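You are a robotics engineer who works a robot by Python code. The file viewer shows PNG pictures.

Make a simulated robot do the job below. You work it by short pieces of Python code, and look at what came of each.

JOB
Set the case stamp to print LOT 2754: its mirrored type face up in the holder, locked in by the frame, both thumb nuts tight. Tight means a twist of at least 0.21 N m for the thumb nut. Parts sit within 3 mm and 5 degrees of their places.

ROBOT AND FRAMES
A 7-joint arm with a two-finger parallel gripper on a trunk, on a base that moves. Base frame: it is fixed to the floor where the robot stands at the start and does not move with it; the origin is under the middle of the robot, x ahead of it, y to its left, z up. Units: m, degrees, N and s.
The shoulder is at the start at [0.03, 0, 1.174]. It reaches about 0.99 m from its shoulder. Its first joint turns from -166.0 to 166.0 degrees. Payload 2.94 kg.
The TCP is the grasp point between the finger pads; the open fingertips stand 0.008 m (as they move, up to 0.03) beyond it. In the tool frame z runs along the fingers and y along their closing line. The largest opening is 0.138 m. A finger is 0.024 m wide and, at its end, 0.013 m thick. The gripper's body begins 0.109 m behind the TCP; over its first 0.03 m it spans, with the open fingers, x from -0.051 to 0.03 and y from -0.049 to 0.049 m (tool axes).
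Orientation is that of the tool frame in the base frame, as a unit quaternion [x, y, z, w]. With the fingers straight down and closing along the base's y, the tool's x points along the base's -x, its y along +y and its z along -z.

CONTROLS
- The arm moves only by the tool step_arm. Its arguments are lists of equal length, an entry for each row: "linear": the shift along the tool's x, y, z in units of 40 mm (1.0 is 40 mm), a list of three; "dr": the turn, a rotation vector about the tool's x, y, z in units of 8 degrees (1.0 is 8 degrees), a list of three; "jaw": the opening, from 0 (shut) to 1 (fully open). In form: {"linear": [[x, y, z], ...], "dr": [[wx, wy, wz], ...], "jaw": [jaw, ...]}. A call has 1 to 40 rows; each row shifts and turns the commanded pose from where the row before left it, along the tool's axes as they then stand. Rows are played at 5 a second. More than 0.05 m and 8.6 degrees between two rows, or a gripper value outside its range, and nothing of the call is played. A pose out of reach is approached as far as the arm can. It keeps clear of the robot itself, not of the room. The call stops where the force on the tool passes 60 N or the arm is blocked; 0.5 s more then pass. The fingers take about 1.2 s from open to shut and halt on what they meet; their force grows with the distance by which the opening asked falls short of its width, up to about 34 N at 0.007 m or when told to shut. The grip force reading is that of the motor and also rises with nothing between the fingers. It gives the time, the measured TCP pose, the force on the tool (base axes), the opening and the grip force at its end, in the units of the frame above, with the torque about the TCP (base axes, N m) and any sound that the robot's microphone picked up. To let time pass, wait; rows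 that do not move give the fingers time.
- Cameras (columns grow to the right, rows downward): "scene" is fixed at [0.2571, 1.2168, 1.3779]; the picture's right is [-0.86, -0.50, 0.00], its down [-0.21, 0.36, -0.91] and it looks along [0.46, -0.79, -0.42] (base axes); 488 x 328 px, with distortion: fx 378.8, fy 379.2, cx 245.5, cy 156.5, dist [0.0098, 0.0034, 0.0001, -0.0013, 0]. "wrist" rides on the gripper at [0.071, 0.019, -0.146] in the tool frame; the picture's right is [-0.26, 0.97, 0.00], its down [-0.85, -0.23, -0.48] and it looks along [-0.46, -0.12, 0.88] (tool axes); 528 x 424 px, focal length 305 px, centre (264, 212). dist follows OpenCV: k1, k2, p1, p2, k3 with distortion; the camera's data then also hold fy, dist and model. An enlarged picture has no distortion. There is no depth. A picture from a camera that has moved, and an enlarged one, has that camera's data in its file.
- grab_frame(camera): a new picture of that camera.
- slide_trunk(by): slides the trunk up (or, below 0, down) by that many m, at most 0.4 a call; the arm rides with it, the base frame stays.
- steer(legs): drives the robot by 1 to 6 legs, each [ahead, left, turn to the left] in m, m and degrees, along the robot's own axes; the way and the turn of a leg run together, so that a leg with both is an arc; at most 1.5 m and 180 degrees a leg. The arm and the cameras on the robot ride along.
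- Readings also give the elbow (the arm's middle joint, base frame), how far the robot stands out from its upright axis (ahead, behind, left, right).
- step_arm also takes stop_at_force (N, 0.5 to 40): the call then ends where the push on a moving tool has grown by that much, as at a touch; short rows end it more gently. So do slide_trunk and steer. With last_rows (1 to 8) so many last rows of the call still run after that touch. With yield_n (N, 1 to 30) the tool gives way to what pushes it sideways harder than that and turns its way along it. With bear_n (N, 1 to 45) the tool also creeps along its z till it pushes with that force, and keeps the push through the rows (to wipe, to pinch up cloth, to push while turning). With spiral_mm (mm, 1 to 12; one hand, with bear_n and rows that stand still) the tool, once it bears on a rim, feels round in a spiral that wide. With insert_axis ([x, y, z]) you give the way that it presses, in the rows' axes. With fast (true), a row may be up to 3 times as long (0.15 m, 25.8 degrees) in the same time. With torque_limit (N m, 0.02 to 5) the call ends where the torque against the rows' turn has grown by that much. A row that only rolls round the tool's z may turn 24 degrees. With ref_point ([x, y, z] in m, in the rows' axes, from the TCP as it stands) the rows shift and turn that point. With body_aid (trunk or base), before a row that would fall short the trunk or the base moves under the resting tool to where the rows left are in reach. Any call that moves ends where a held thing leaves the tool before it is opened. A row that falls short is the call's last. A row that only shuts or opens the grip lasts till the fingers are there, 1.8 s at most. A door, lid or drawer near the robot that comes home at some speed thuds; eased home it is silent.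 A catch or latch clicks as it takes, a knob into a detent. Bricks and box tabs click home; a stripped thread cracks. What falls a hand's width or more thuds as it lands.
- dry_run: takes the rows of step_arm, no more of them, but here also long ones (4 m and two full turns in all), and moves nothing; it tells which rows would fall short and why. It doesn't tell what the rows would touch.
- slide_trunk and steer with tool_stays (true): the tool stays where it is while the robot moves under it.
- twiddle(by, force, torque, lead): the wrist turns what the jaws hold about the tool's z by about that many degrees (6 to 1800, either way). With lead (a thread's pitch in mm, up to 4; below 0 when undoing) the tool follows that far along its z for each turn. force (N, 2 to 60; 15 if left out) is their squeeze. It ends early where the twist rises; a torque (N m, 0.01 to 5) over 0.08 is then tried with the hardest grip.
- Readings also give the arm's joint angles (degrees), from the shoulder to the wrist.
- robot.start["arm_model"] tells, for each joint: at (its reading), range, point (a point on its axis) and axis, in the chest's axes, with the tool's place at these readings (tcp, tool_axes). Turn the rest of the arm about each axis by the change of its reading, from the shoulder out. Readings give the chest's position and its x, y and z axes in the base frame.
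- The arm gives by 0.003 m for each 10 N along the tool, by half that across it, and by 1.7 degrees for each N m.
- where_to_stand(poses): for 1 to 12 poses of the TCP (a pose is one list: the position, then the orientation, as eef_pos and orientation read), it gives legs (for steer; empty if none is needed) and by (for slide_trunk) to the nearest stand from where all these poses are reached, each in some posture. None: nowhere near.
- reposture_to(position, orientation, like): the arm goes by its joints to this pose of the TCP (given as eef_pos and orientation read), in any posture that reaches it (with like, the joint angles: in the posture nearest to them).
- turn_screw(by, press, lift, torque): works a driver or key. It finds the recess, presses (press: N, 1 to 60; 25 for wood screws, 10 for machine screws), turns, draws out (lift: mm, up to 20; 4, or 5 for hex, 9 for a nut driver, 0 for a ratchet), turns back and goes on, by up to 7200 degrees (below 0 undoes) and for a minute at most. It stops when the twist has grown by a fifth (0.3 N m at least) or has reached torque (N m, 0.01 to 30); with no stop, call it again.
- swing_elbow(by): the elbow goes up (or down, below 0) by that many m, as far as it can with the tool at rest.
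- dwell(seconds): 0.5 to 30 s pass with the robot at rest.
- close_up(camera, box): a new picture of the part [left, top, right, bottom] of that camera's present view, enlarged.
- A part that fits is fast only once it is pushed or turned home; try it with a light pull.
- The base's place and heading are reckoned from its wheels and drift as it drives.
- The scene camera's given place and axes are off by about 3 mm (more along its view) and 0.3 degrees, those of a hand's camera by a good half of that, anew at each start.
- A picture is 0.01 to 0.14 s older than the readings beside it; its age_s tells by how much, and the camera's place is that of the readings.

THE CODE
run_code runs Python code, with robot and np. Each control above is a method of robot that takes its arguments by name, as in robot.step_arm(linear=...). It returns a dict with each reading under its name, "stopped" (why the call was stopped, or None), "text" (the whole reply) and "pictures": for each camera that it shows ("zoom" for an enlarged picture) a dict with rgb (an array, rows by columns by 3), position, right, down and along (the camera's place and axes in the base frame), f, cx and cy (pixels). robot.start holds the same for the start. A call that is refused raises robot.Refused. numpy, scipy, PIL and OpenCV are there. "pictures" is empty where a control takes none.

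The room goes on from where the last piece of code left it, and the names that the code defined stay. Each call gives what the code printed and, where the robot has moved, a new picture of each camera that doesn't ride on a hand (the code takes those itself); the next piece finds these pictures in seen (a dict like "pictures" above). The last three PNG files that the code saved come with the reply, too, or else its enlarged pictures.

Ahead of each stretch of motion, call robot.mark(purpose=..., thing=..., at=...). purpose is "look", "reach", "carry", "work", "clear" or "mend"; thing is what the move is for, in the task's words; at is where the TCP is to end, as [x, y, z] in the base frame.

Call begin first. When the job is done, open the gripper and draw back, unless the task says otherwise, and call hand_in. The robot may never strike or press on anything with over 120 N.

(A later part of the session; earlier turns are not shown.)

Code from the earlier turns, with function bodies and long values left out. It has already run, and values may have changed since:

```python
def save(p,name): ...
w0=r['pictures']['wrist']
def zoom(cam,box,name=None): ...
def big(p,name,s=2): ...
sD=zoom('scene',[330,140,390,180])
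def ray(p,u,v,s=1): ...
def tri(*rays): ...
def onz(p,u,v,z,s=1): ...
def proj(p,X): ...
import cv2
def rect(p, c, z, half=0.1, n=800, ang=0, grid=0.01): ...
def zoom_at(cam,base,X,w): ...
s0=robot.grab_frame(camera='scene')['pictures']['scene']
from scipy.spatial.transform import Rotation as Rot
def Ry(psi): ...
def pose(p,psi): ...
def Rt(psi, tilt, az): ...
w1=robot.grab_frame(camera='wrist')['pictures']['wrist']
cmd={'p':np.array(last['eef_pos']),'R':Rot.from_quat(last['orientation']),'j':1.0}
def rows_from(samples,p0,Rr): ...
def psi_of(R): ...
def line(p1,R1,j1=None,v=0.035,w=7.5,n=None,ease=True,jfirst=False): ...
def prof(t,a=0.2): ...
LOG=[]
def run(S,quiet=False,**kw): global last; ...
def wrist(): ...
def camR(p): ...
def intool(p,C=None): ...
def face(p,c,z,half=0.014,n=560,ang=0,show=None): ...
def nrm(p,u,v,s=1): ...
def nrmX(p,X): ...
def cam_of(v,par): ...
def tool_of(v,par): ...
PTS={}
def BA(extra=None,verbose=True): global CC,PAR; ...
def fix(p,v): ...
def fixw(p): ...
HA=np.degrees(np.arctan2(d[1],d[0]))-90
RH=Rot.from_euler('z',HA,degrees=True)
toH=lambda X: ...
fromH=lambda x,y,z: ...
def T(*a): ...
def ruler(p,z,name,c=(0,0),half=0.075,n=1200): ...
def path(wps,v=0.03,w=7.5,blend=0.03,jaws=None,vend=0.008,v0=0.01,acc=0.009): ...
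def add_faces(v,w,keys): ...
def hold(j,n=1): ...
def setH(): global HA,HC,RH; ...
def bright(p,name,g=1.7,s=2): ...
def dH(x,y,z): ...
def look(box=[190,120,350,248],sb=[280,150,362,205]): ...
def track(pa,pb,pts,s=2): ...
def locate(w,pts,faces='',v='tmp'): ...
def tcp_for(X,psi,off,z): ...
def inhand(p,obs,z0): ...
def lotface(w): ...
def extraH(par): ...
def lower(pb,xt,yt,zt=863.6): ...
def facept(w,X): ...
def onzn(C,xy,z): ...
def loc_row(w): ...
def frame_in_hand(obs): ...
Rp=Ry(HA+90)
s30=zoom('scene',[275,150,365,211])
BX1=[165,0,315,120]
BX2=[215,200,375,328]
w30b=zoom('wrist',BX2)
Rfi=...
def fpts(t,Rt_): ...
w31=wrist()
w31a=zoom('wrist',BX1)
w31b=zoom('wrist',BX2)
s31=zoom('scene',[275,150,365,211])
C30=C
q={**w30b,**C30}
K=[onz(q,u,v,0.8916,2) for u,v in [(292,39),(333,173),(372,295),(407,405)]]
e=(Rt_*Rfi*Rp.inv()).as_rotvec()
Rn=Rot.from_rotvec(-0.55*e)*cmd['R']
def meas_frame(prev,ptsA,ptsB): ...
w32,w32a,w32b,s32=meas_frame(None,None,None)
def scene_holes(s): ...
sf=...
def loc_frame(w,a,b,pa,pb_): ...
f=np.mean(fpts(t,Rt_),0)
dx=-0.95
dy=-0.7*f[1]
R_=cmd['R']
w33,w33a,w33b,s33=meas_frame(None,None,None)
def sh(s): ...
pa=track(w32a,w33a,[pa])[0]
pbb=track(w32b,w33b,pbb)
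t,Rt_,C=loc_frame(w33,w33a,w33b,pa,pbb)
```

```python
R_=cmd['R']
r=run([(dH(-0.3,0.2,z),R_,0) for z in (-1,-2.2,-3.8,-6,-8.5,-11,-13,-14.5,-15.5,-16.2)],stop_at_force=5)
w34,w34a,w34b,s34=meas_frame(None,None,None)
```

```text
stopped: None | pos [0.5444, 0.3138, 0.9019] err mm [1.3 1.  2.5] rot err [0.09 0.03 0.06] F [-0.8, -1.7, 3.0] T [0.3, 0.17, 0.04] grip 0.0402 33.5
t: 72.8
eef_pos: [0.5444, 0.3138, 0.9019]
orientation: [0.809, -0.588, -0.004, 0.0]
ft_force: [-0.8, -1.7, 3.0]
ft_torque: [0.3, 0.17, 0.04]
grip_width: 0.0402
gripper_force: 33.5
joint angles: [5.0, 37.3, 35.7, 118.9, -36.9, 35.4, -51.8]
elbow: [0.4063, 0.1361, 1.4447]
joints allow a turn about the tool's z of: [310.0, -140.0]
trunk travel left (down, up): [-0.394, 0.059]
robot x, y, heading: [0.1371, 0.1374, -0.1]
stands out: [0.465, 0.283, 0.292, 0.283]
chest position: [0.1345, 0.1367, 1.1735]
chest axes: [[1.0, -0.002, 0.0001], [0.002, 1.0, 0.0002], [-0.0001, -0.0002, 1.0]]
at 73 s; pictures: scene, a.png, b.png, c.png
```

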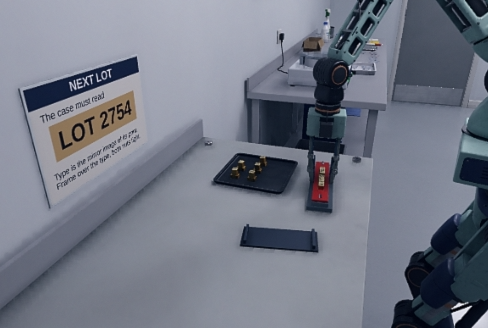

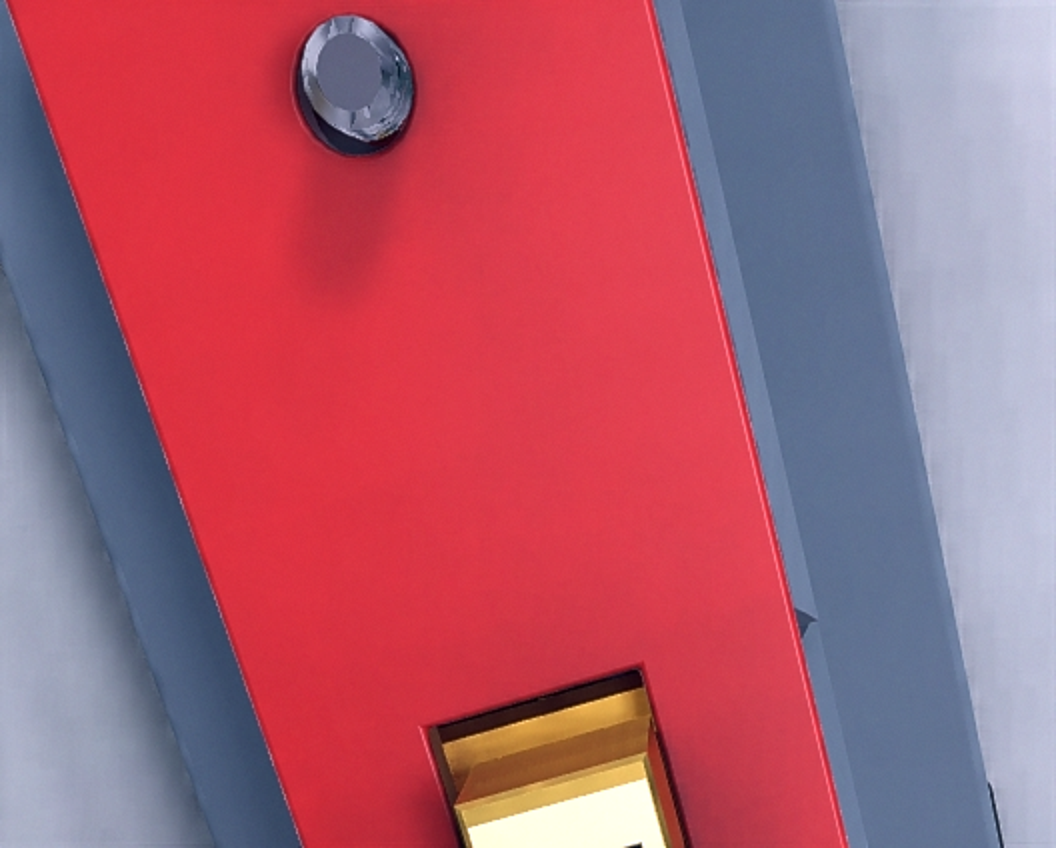

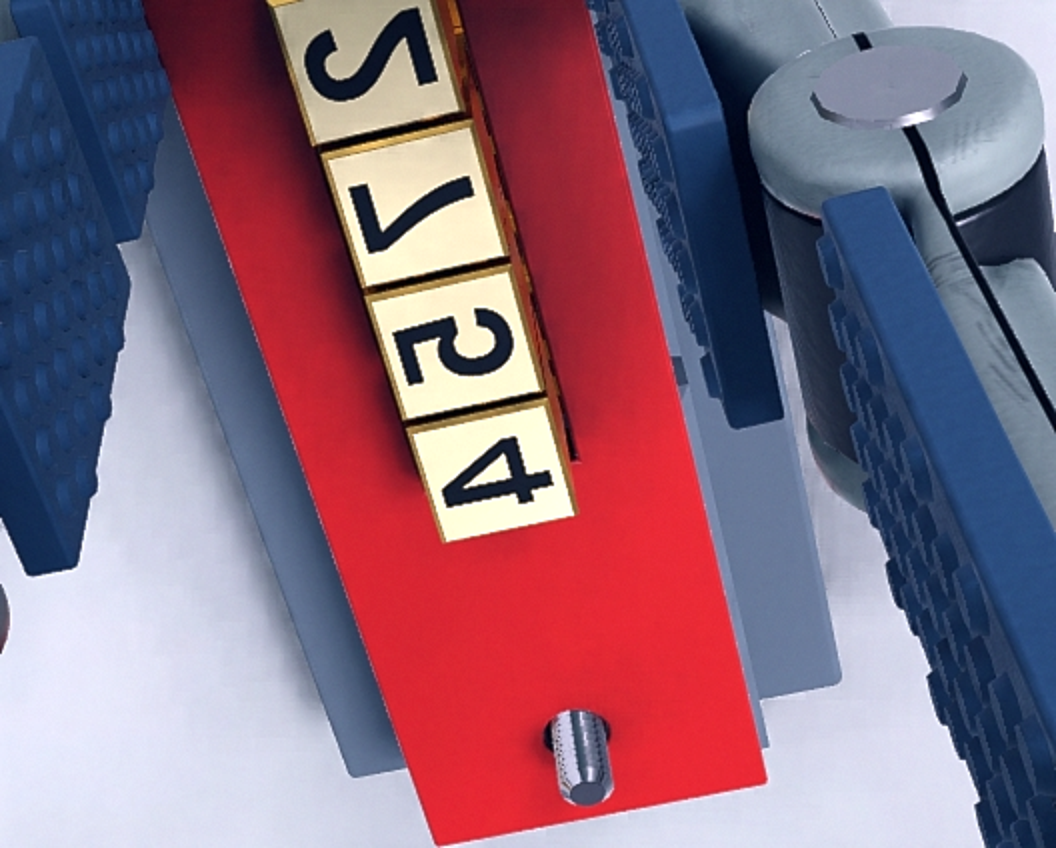

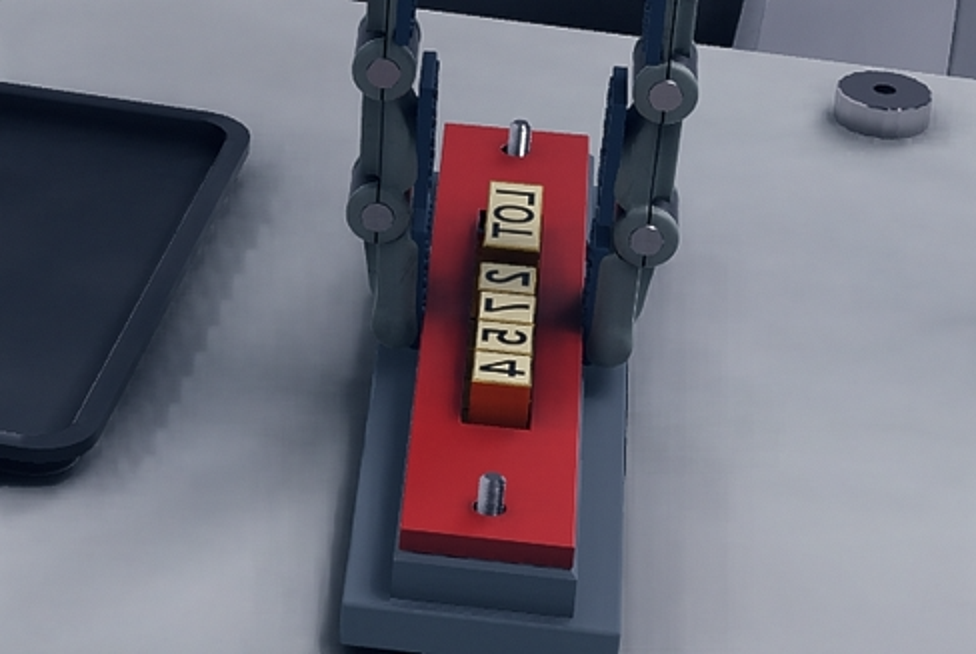

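```python
robot.mark(purpose='clear',thing='frame',at=dH(0,0,35).tolist())
r=run(hold(0.37),quiet=True)
s35=zoom('scene',[280,160,362,215]); big(s35,'a.png')
print(PTS['N1'],PTS['N2'])
nD=fix(sD,'s'); zt=PTS['N1'][2]
print('dia',np.linalg.norm(onz(nD,364,293,zt,2)-onz(nD,510,308,zt,2)))
for h in (0.009,0.010,0.011,0.012):
    d=(nD['position']-PTS['N1']); d[2]=0; d/=np.linalg.norm(d); print(h,(proj(nD,PTS['N1']+0.015*d-[0,0,h])+.5)*2-.5,(proj(nD,PTS['N1']+0.015*d)+.5)*2-.5)
print('leg foot',onz(fix(w0,'w0'),213,385,0,2),onz(fix(w1,'w1'),135,350,0,2),'own leg',onz(fix(w0,'w0'),449,283,0,2))
sG=zoom('scene',[236,70,400,180]); big(sG,'b.png')
for z in (0.8,0.85,0.9): print(z,onz(fix(s0,'s'),771,207,z,2),onz(fix(s0,'s'),497,183,z,2))
```

```text
stopped: None | pos [0.5432, 0.3123, 0.9007] err mm [ 0.1 -0.5  1.3] rot err [0.09 0.03 0.06] F [0.5, 0.6, 0.3] T [0.0, 0.02, -0.01] grip 0.0507 0.1
[0.5042 0.0866 0.8589] [0.9993 0.209  0.8589]
dia 0.02780357248514591
0.009 [426.6111 372.2689] [432.1583 330.7313]
0.01 [425.9969 376.8681] [432.1583 330.7313]
0.011 [425.3831 381.4641] [432.1583 330.7313]
0.012 [424.7698 386.057 ] [432.1583 330.7313]
leg foot [ 0.5892 -0.5335  0.    ] [ 0.5923 -0.5366 -0.    ] own leg [0.5046 0.0924 0.    ]
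0.8 [ 0.5857 -0.7855  0.8   ] [ 1.3203 -0.6403  0.8   ]
0.85 [ 0.5574 -0.6117  0.85  ] [ 1.2284 -0.4791  0.85  ]
0.9 [ 0.5292 -0.4378  0.9   ] [ 1.1364 -0.3178  0.9   ]
at 73 s; pictures: scene, a.png, b.png
```

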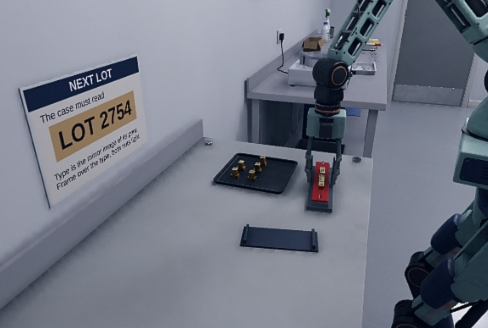

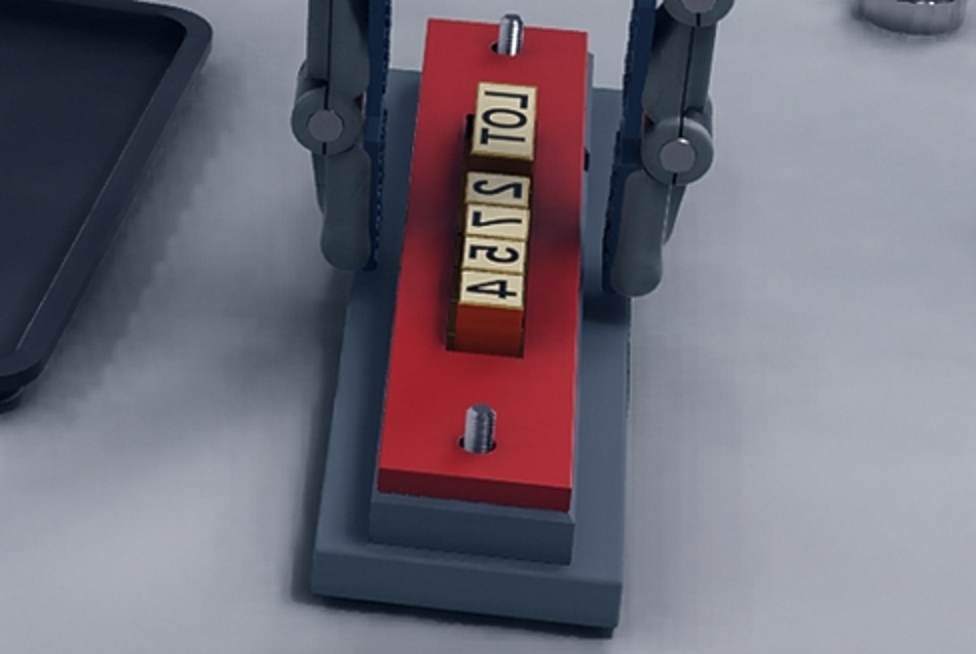

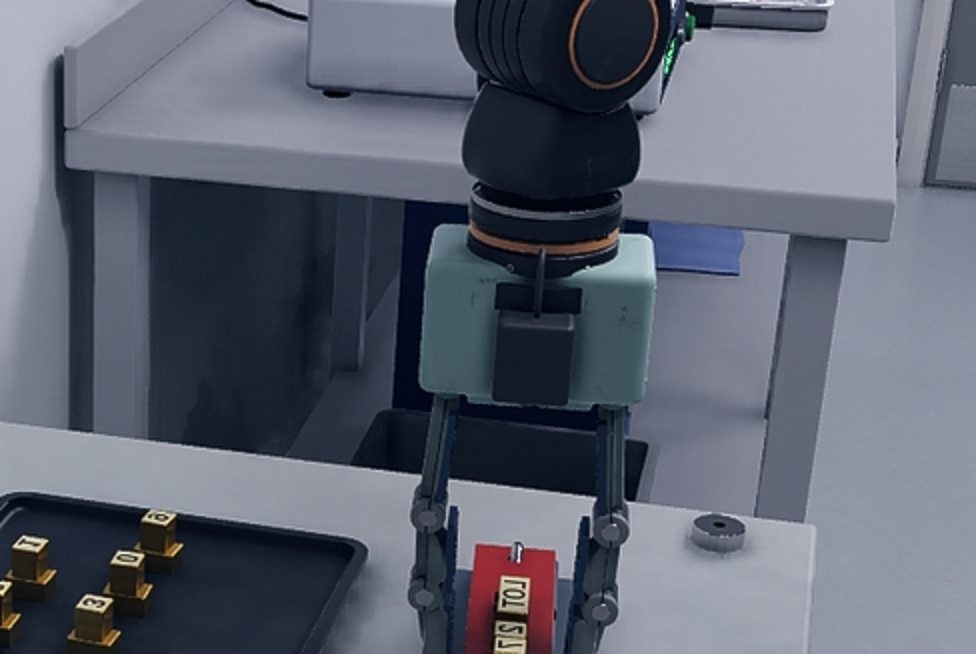

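```python
g=PTS['N1'].copy(); g[2]=0.8803; PS=HA+90
robot.mark(purpose='reach',thing='near thumb nut',at=g.tolist())
up=cmd['p'].copy(); up[2]=0.948
S=path([(up,cmd['R']),([g[0],g[1],0.945],Ry(PS),0.31),([g[0],g[1],0.898],Ry(PS))],blend=0.02,vend=0.005)
print(robot.dry_run(**rows_from(S,cmd['p'],cmd['R']))['text'])
r=run(S)
w36=wrist(); big(w36,'a.png'); BN=[200,125,335,233]; w36a=zoom('wrist',BN); big(w36a,'b.png')
```

```text
every row is in reach
stopped: None | pos [0.503, 0.0861, 0.899] err mm [-1.2 -0.5  1. ] rot err [ 0.25 -0.04 -0.  ] F [-0.1, 0.9, 0.3] T [0.01, 0.03, 0.03] grip 0.0427 0.2
t: 76.6
eef_pos: [0.503, 0.0861, 0.899]
orientation: [0.807, -0.59, -0.001, -0.002]
ft_force: [-0.1, 0.9, 0.3]
ft_torque: [0.01, 0.03, 0.03]
grip_width: 0.0427
gripper_force: 0.2
joint angles: [39.2, 29.8, 34.1, 133.6, -38.6, 26.2, -80.9]
elbow: [0.3357, 0.022, 1.4724]
joints allow a turn about the tool's z of: [350.0, -120.0]
trunk travel left (down, up): [-0.394, 0.059]
robot x, y, heading: [0.1371, 0.1374, -0.1]
stands out: [0.424, 0.283, 0.292, 0.283]
chest position: [0.1342, 0.1362, 1.174]
chest axes: [[1.0, -0.002, -0.0001], [0.002, 1.0, 0.0], [0.0001, 0.0, 1.0]]
at 77 s; pictures: scene, a.png, b.png
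```

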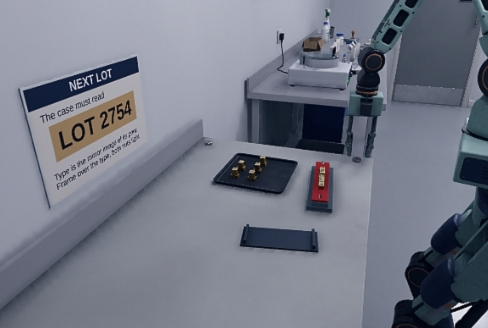

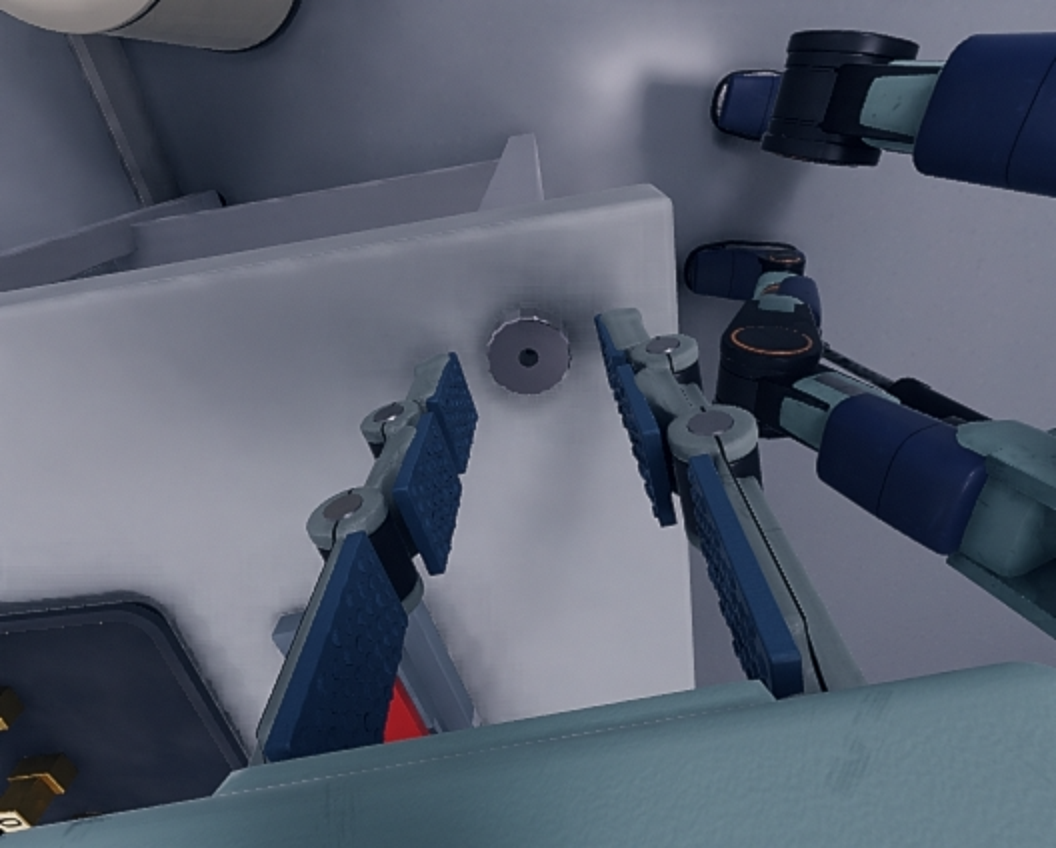

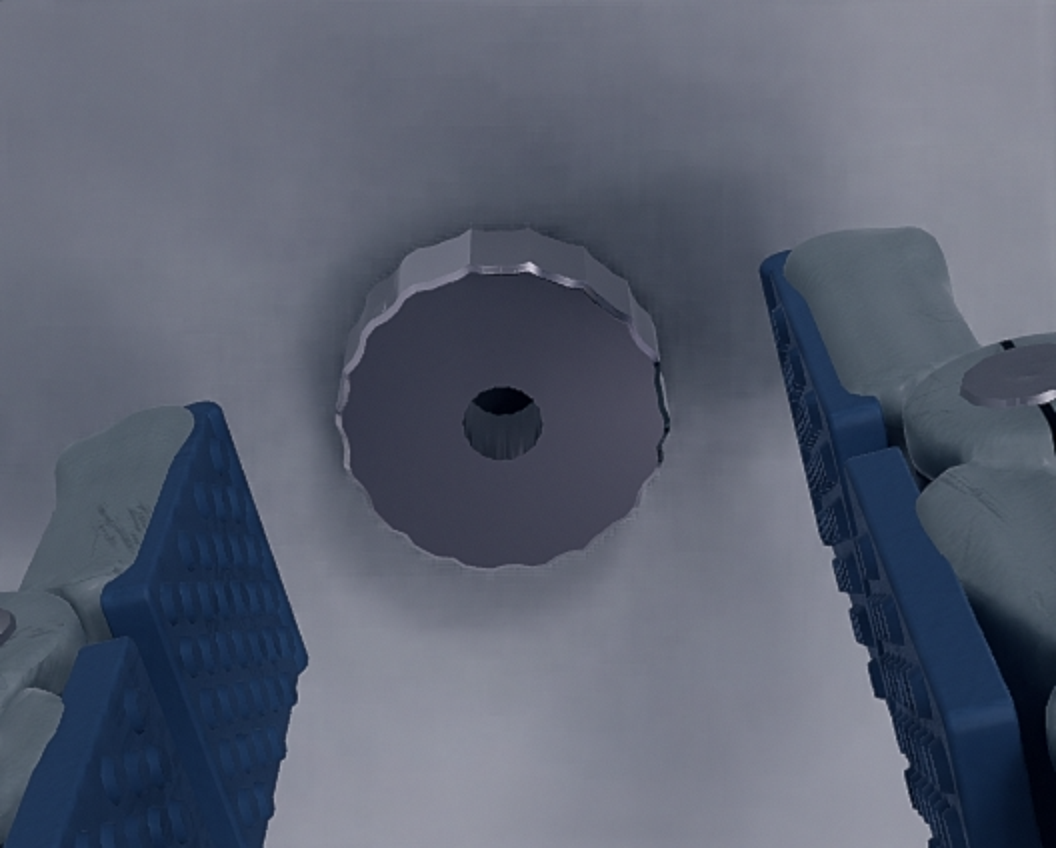

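```python
t,Rt_,C=locate(w36,[(PTS['N1'],nrm(w36a,503,423,2),0.001)]); C36=C
print((Rt_.inv().apply(PTS['N1']-t)*1000).round(1),((g-t)*1000).round(1))
q={**w36a,**C}; print('dia',np.linalg.norm(onz(q,336,417,0.8585,2)-onz(q,670,428,0.8585,2)),'hole',np.linalg.norm(onz(q,463,423,0.859,2)-onz(q,543,423,0.859,2)))
q={**w36,**C}; print('bin foot',onz(q,297,8,0,2),onz(q,245,50,0,2),'table corner',onz(q,670,195,0.849,2),'feet',onz(q,712,105,0.02,2),onz(q,685,268,0.02,2),onz(q,740,70,0.02,2))
print('knee',tri(ray(q,790,32,2),ray(fix(w1,'w1'),135,182,2)))
r=run(path([(cmd['p']+(g-t)*[0.7,0.7,1],cmd['R'])],v=0.008,vend=0.003,v0=0.005),quiet=True,stop_at_force=3)
w37=wrist(); w37a=zoom('wrist',BN); big(w37a,'a.png'); s37=zoom('scene',[320,125,402,180]); big(s37,'b.png')
```

```text
locate res [ 0.   0.1 -0.   0.3  0.1  0.2  0.   0. ]
[ 0.5 -1.6 38.8] [  1.8   0.1 -17.4]
dia 0.027836879764260334 hole 0.006646321034282981
bin foot [ 0.8441 -0.0808  0.    ] [ 0.9272 -0.0263  0.    ] table corner [0.4639 0.036  0.849 ] feet [0.2378 0.0156 0.02  ] [0.2381 0.2576 0.02  ] [ 0.2057 -0.0308  0.02  ]
knee (array([ 0.2943, -0.0439,  0.4572]), [5.46, 5.46])
stopped: None | pos [0.5062, 0.0861, 0.8824] err mm [ 0.8 -0.6  1.8] rot err [ 0.02 -0.16 -0.  ] F [0.1, 0.3, 0.0] T [0.03, -0.01, 0.02] grip 0.0427 0.0
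at 78 s; pictures: scene, a.png, b.png
```

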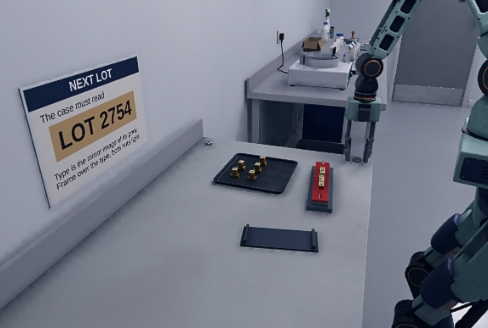

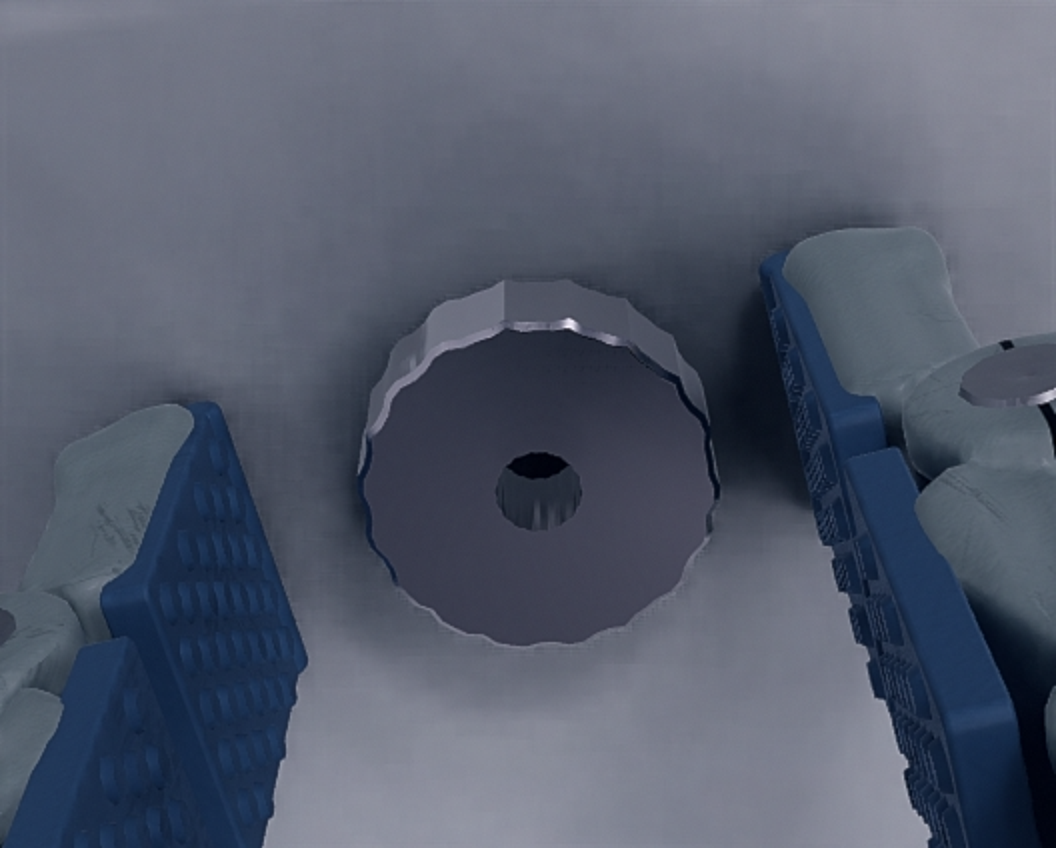

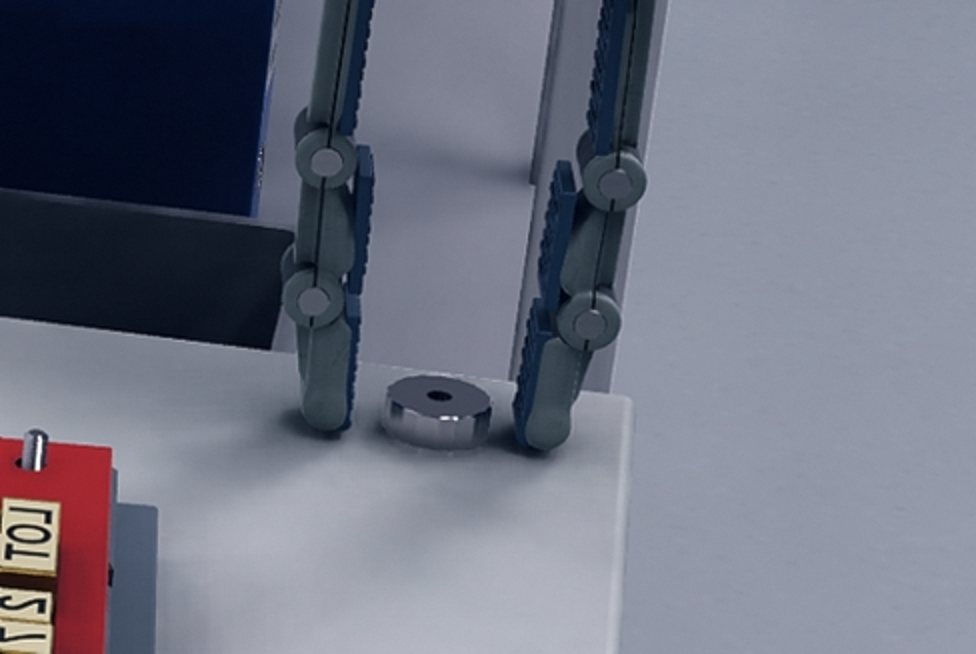

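```python
t,Rt_,C=locate(w37,[(PTS['N1'],nrm(w37a,539,491,2),0.001)])
e=Rt_.inv().apply(PTS['N1']-t); print((e*1000).round(1))
print('tip',tri(ray({**w37a,**C},308,660,2),ray(fix(s37,'s'),349,433,2)))
d=Rt_.apply([e[0]*0.8,0,max(0,e[2]-0.0218)]); print(d)
r=run([(cmd['p']+d,cmd['R'],0.26),(cmd['p']+d,cmd['R'],0.0)],quiet=True)
w38=wrist(); w38a=zoom('wrist',BN); big(w38a,'a.png'); s38=zoom('scene',[320,125,402,180]); big(s38,'b.png')
```

```text
locate res [ 0.1  0.  -0.2 -0.   0.  -0.   0.1  0. ]
[ 0.3  1.2 23.8]
tip (array([0.5224, 0.1059, 0.8518]), [0.13, 0.13])
[ 0.0001 -0.0002 -0.002 ]
stopped: None | pos [0.5065, 0.0865, 0.8794] err mm [1.  0.  0.8] rot err [ 0.09 -0.07 -0.  ] F [0.2, 0.0, 1.6] T [0.0, 0.02, -0.02] grip 0.0279 33.3
at 79 s; pictures: scene, a.png, b.png
```

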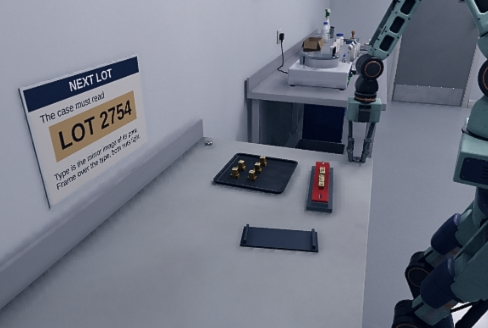

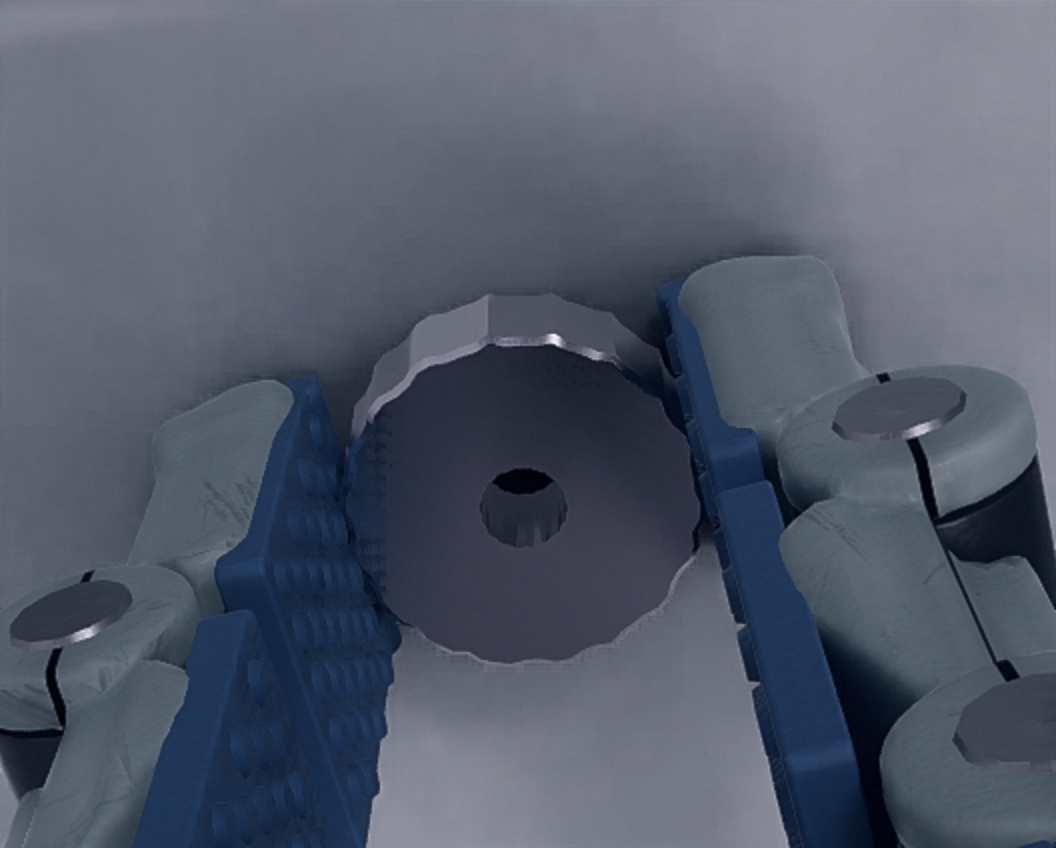

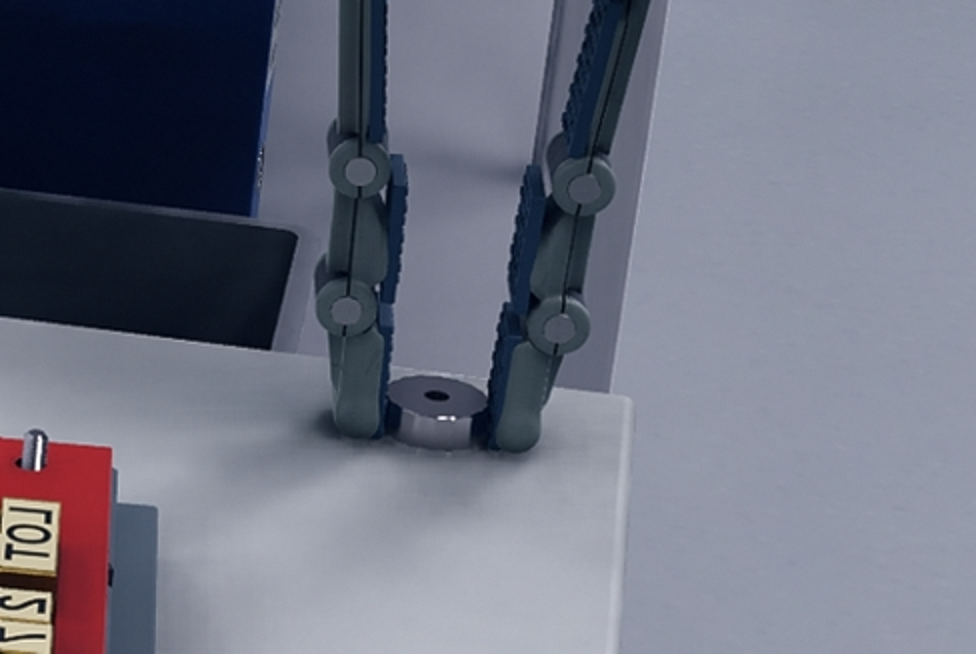

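```python
ni=onz(intool(w38a,CC),524,507,0.0208,2); print(ni*1000)
Rp=Ry(HA+90); tg=PTS['SL']+[0,0,0.016]-Rp.apply(ni)
robot.mark(purpose='carry',thing='near thumb nut',at=(tg-[0,0,0.007]).tolist())
up=cmd['p'].copy(); up[2]=0.950
S=path([(up,cmd['R']),([tg[0],tg[1],0.952],Rp),(tg,Rp)],blend=0.02,vend=0.004)
r=run(S)
w39=wrist(); big(w39,'a.png'); w39a=zoom('wrist',BN); big(w39a,'b.png'); SB=[280,160,362,215]; s39=zoom('scene',SB); big(s39,'c.png')
```

```text
[ 0.5621  0.0856 20.8   ]
stopped: None | pos [0.5122, 0.4115, 0.9276] err mm [ 0.8 -0.3  1.5] rot err [ 0.12 -0.23 -0.  ] F [0.6, -0.1, -0.6] T [0.01, 0.0, 0.02] grip 0.0279 33.5
t: 82.6
eef_pos: [0.5122, 0.4115, 0.9276]
orientation: [0.807, -0.59, 0.001, -0.002]
ft_force: [0.6, -0.1, -0.6]
ft_torque: [0.01, 0.0, 0.02]
grip_width: 0.0279
gripper_force: 33.5
joint angles: [-6.9, 37.2, 39.2, 114.1, -35.6, 40.9, -39.6]
elbow: [0.4001, 0.1867, 1.4449]
joints allow a turn about the tool's z of: [290.0, -160.0]
trunk travel left (down, up): [-0.394, 0.059]
robot x, y, heading: [0.1371, 0.1374, -0.1]
stands out: [0.431, 0.283, 0.329, 0.283]
chest position: [0.1343, 0.1373, 1.1736]
chest axes: [[1.0, -0.002, 0.0], [0.002, 1.0, 0.0001], [0.0, -0.0001, 1.0]]
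at 83 s; pictures: scene, a.png, b.png, c.png
```

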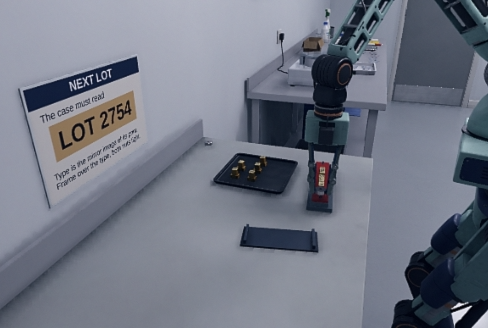

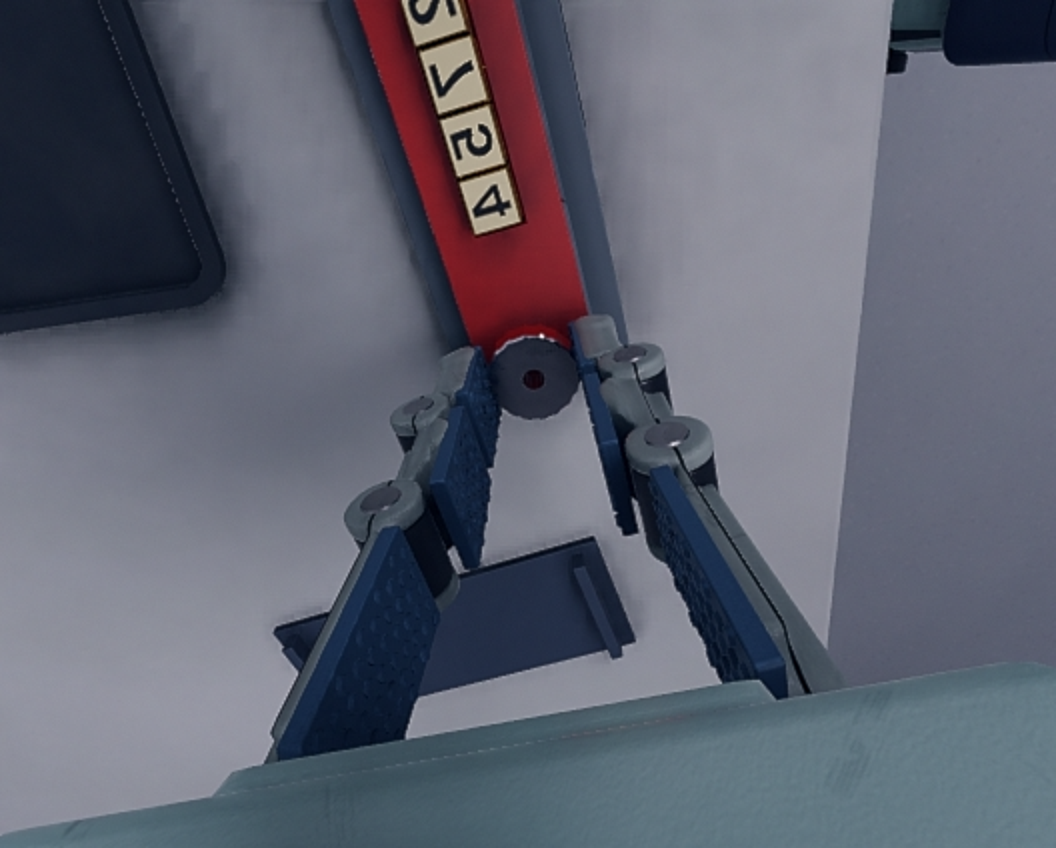

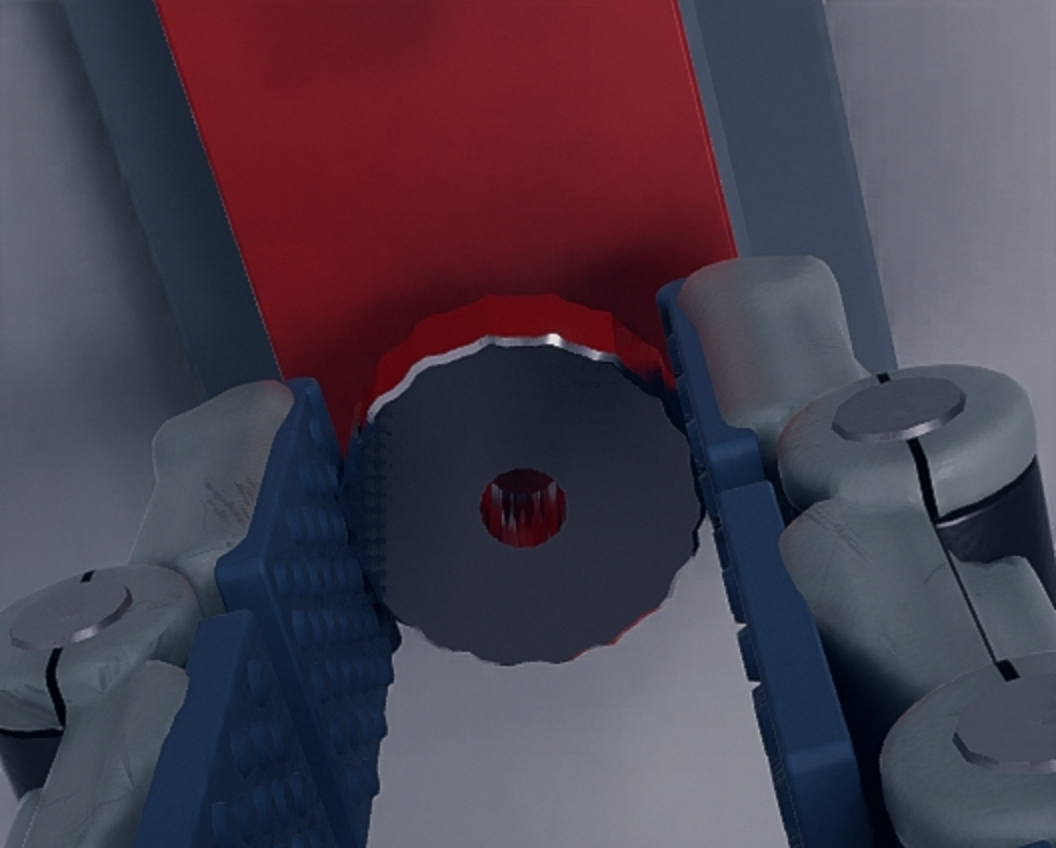

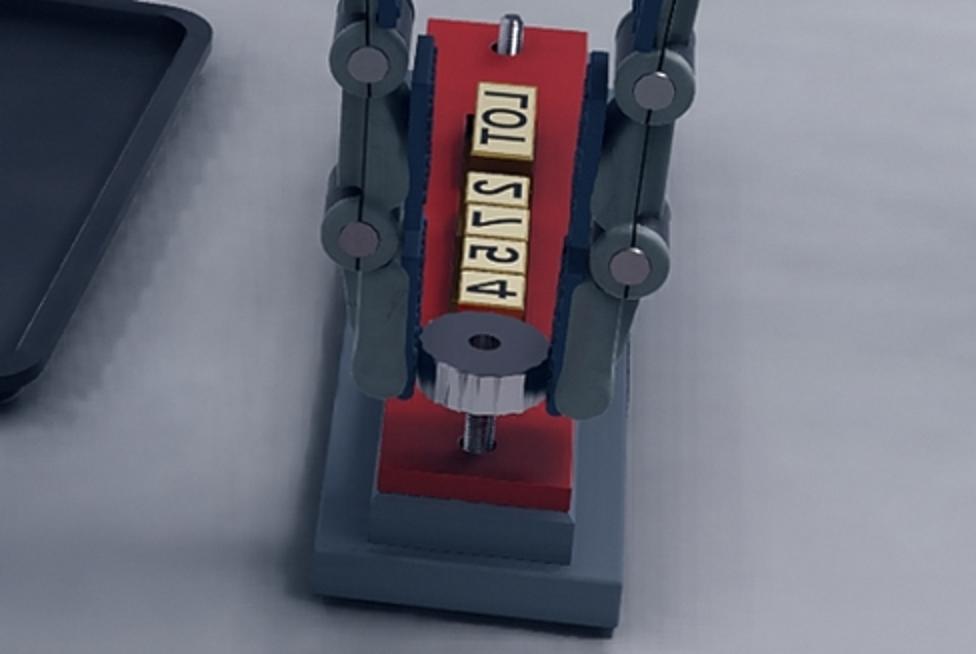

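```python
n4=facept(w39,fromH(0,49.1,891.8))
t,Rt_,C=locate(w39,[(PTS[k],facept(w39,PTS[k]),0.0007) for k in ('h7','h5')]+[(fromH(0,49.1,891.8),n4,0.0015)])
PTS['h4']=onzn(C,n4,0.8918); print(toH(PTS['h4']))
print(toH(t+Rt_.apply(ni)),np.degrees((Rt_*Rp.inv()).as_rotvec()))
print(T(({**w39a,**C},523,508),(fix(s39,'s'),484,342)))
save(w39,'a.png')
```

```text
face [ -0.6  48.9 891.8] 17.8 [14.  13.1 14.1 13. ]
face [ -0.6  16.8 891.8] 17.7 [14.  13.  14.  13.1]
face [ -0.5  32.8 891.8] 17.7 [14.  13.1 14.  13.1]
locate res [-0.   0.1  0.2 -0.  -0.6 -0.1  0.5  0.5 -0.   0.2 -0.2 -0. ]
[ -0.1  49.2 891.8]
[  0.5  98.8 905.7] [ 0.1705 -0.1235  0.0473]
(array([  0.7,  98.8, 905.8]), [0.1, 0.1])
at 83 s; pictures: a.png
```

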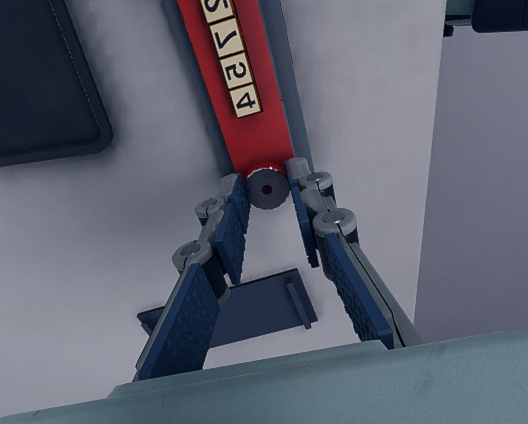

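```python
R_=cmd['R']
r=run([(dH(-0.4,-0.55,z),R_,0) for z in (-2,-4,-5.5,-6.5,-7.4,-8.2,-9,-9.8,-10.6,-11.4)],stop_at_force=3)
def loc_left(w): return locate(w,[(PTS[k],facept(w,PTS[k]),0.0007) for k in ('h7','h5','h4')])
w40=wrist(); t,Rt_,C=loc_left(w40); print(toH(t+Rt_.apply(ni)),np.degrees((Rt_*Rp.inv()).as_rotvec()))
w40a=zoom('wrist',BN); bright(w40a,'a.png',1.4); s40=zoom('scene',SB); big(s40,'b.png')
```

```text
stopped: stopped in row 10: the force on the tool changed by as much as was asked; the commanded pose now lies on the row's line, as far along as the tool got | pos [0.5124, 0.411, 0.9162] err mm [ 1.2 -0.2  1.5] rot err [ 0.19 -0.14  0.16] F [-0.9, -1.0, -1.5] T [-0.04, 0.03, 0.0] grip 0.0279 33.7
t: 85.4
eef_pos: [0.5124, 0.411, 0.9162]
orientation: [0.808, -0.589, 0.0, -0.002]
ft_force: [-0.9, -1.0, -1.5]
ft_torque: [-0.04, 0.03, 0.0]
grip_width: 0.0279
gripper_force: 33.7
joint angles: [-7.7, 38.3, 38.0, 114.3, -36.7, 39.7, -38.8]
elbow: [0.4048, 0.1887, 1.4388]
joints allow a turn about the tool's z of: [290.0, -160.0]
trunk travel left (down, up): [-0.394, 0.06]
robot x, y, heading: [0.1371, 0.1374, -0.1]
stands out: [0.431, 0.283, 0.329, 0.283]
chest position: [0.1343, 0.1374, 1.1736]
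chest axes: [[1.0, -0.002, 0.0], [0.002, 1.0, 0.0], [0.0, 0.0, 1.0]]
stopped in row 10: the force on the tool changed by as much as was asked; the commanded pose now lies on the row's line, as far along as the tool got
face [ -0.8  16.7 891.8] 17.7 [14.  13.  14.1 13.1]
face [ -0.8  32.7 891.8] 17.7 [14.  13.  14.  13.1]
face [ -0.8  48.7 891.8] 17.8 [14.  13.1 14.  13. ]
locate res [-0.2  0.2  0.1 -0.  -0.  -0.   0.7  0.9  0.   0.3 -0.3  0.1]
[ -0.1  97.9 894.8] [ 0.1283 -0.0211  0.0874]
at 85 s; pictures: scene, a.png, b.png
```

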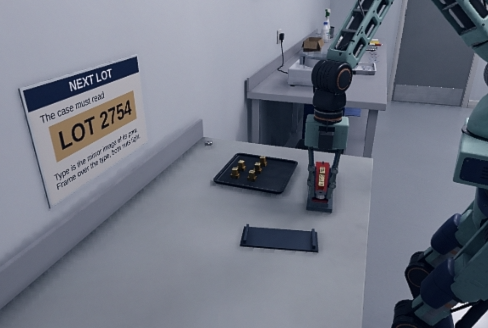

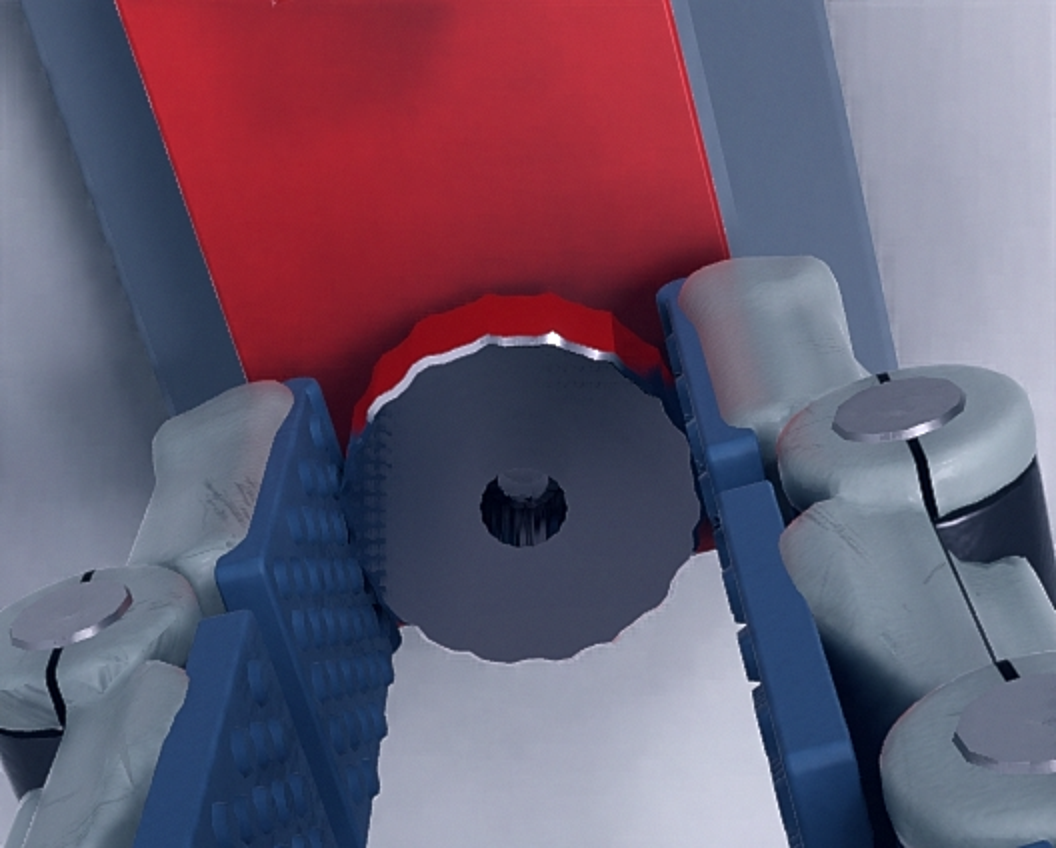

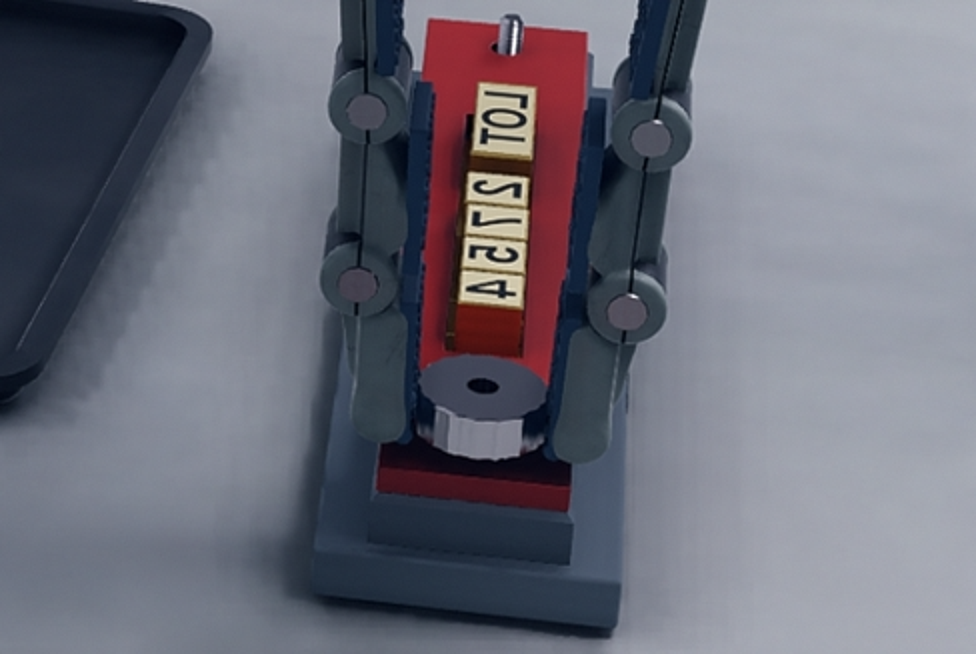

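```python
robot.mark(purpose='work',thing='left thumb nut',at=[float(PTS['SL'][0]),float(PTS['SL'][1]),0.913])
r=robot.twiddle(by=720,lead=1.0,force=15); print(r['text']); last=r
w41=wrist(); big(w41,'a.png'); w41a=zoom('wrist',BN); bright(w41a,'b.png',1.4); s41=zoom('scene',SB); big(s41,'c.png')
```

```text
t: 109.6
eef_pos: [0.5121, 0.4117, 0.913]
orientation: [0.591, 0.807, 0.0, -0.005]
ft_force: [0.2, -0.2, -0.5]
mean force: [0.45, -0.35, -0.44]
ft_torque: [0.0, 0.02, 0.02]
grip_width: 0.0415
gripper_force: 0.0
joint angles: [-50.1, 33.3, -14.4, 114.1, 15.0, 34.5, 97.8]
elbow: [0.318, 0.3026, 1.4572]
trunk travel left (down, up): [-0.394, 0.06]
robot x, y, heading: [0.1371, 0.1374, -0.1]
stands out: [0.433, 0.283, 0.373, 0.283]
chest position: [0.1343, 0.1374, 1.1736]
chest axes: [[1.0, -0.0019, 0.0], [0.0019, 1.0, 0.0], [0.0, 0.0, 1.0]]
fingers rolled: 720.0
strokes: 5
at 110 s; pictures: scene, a.png, b.png, c.png
```

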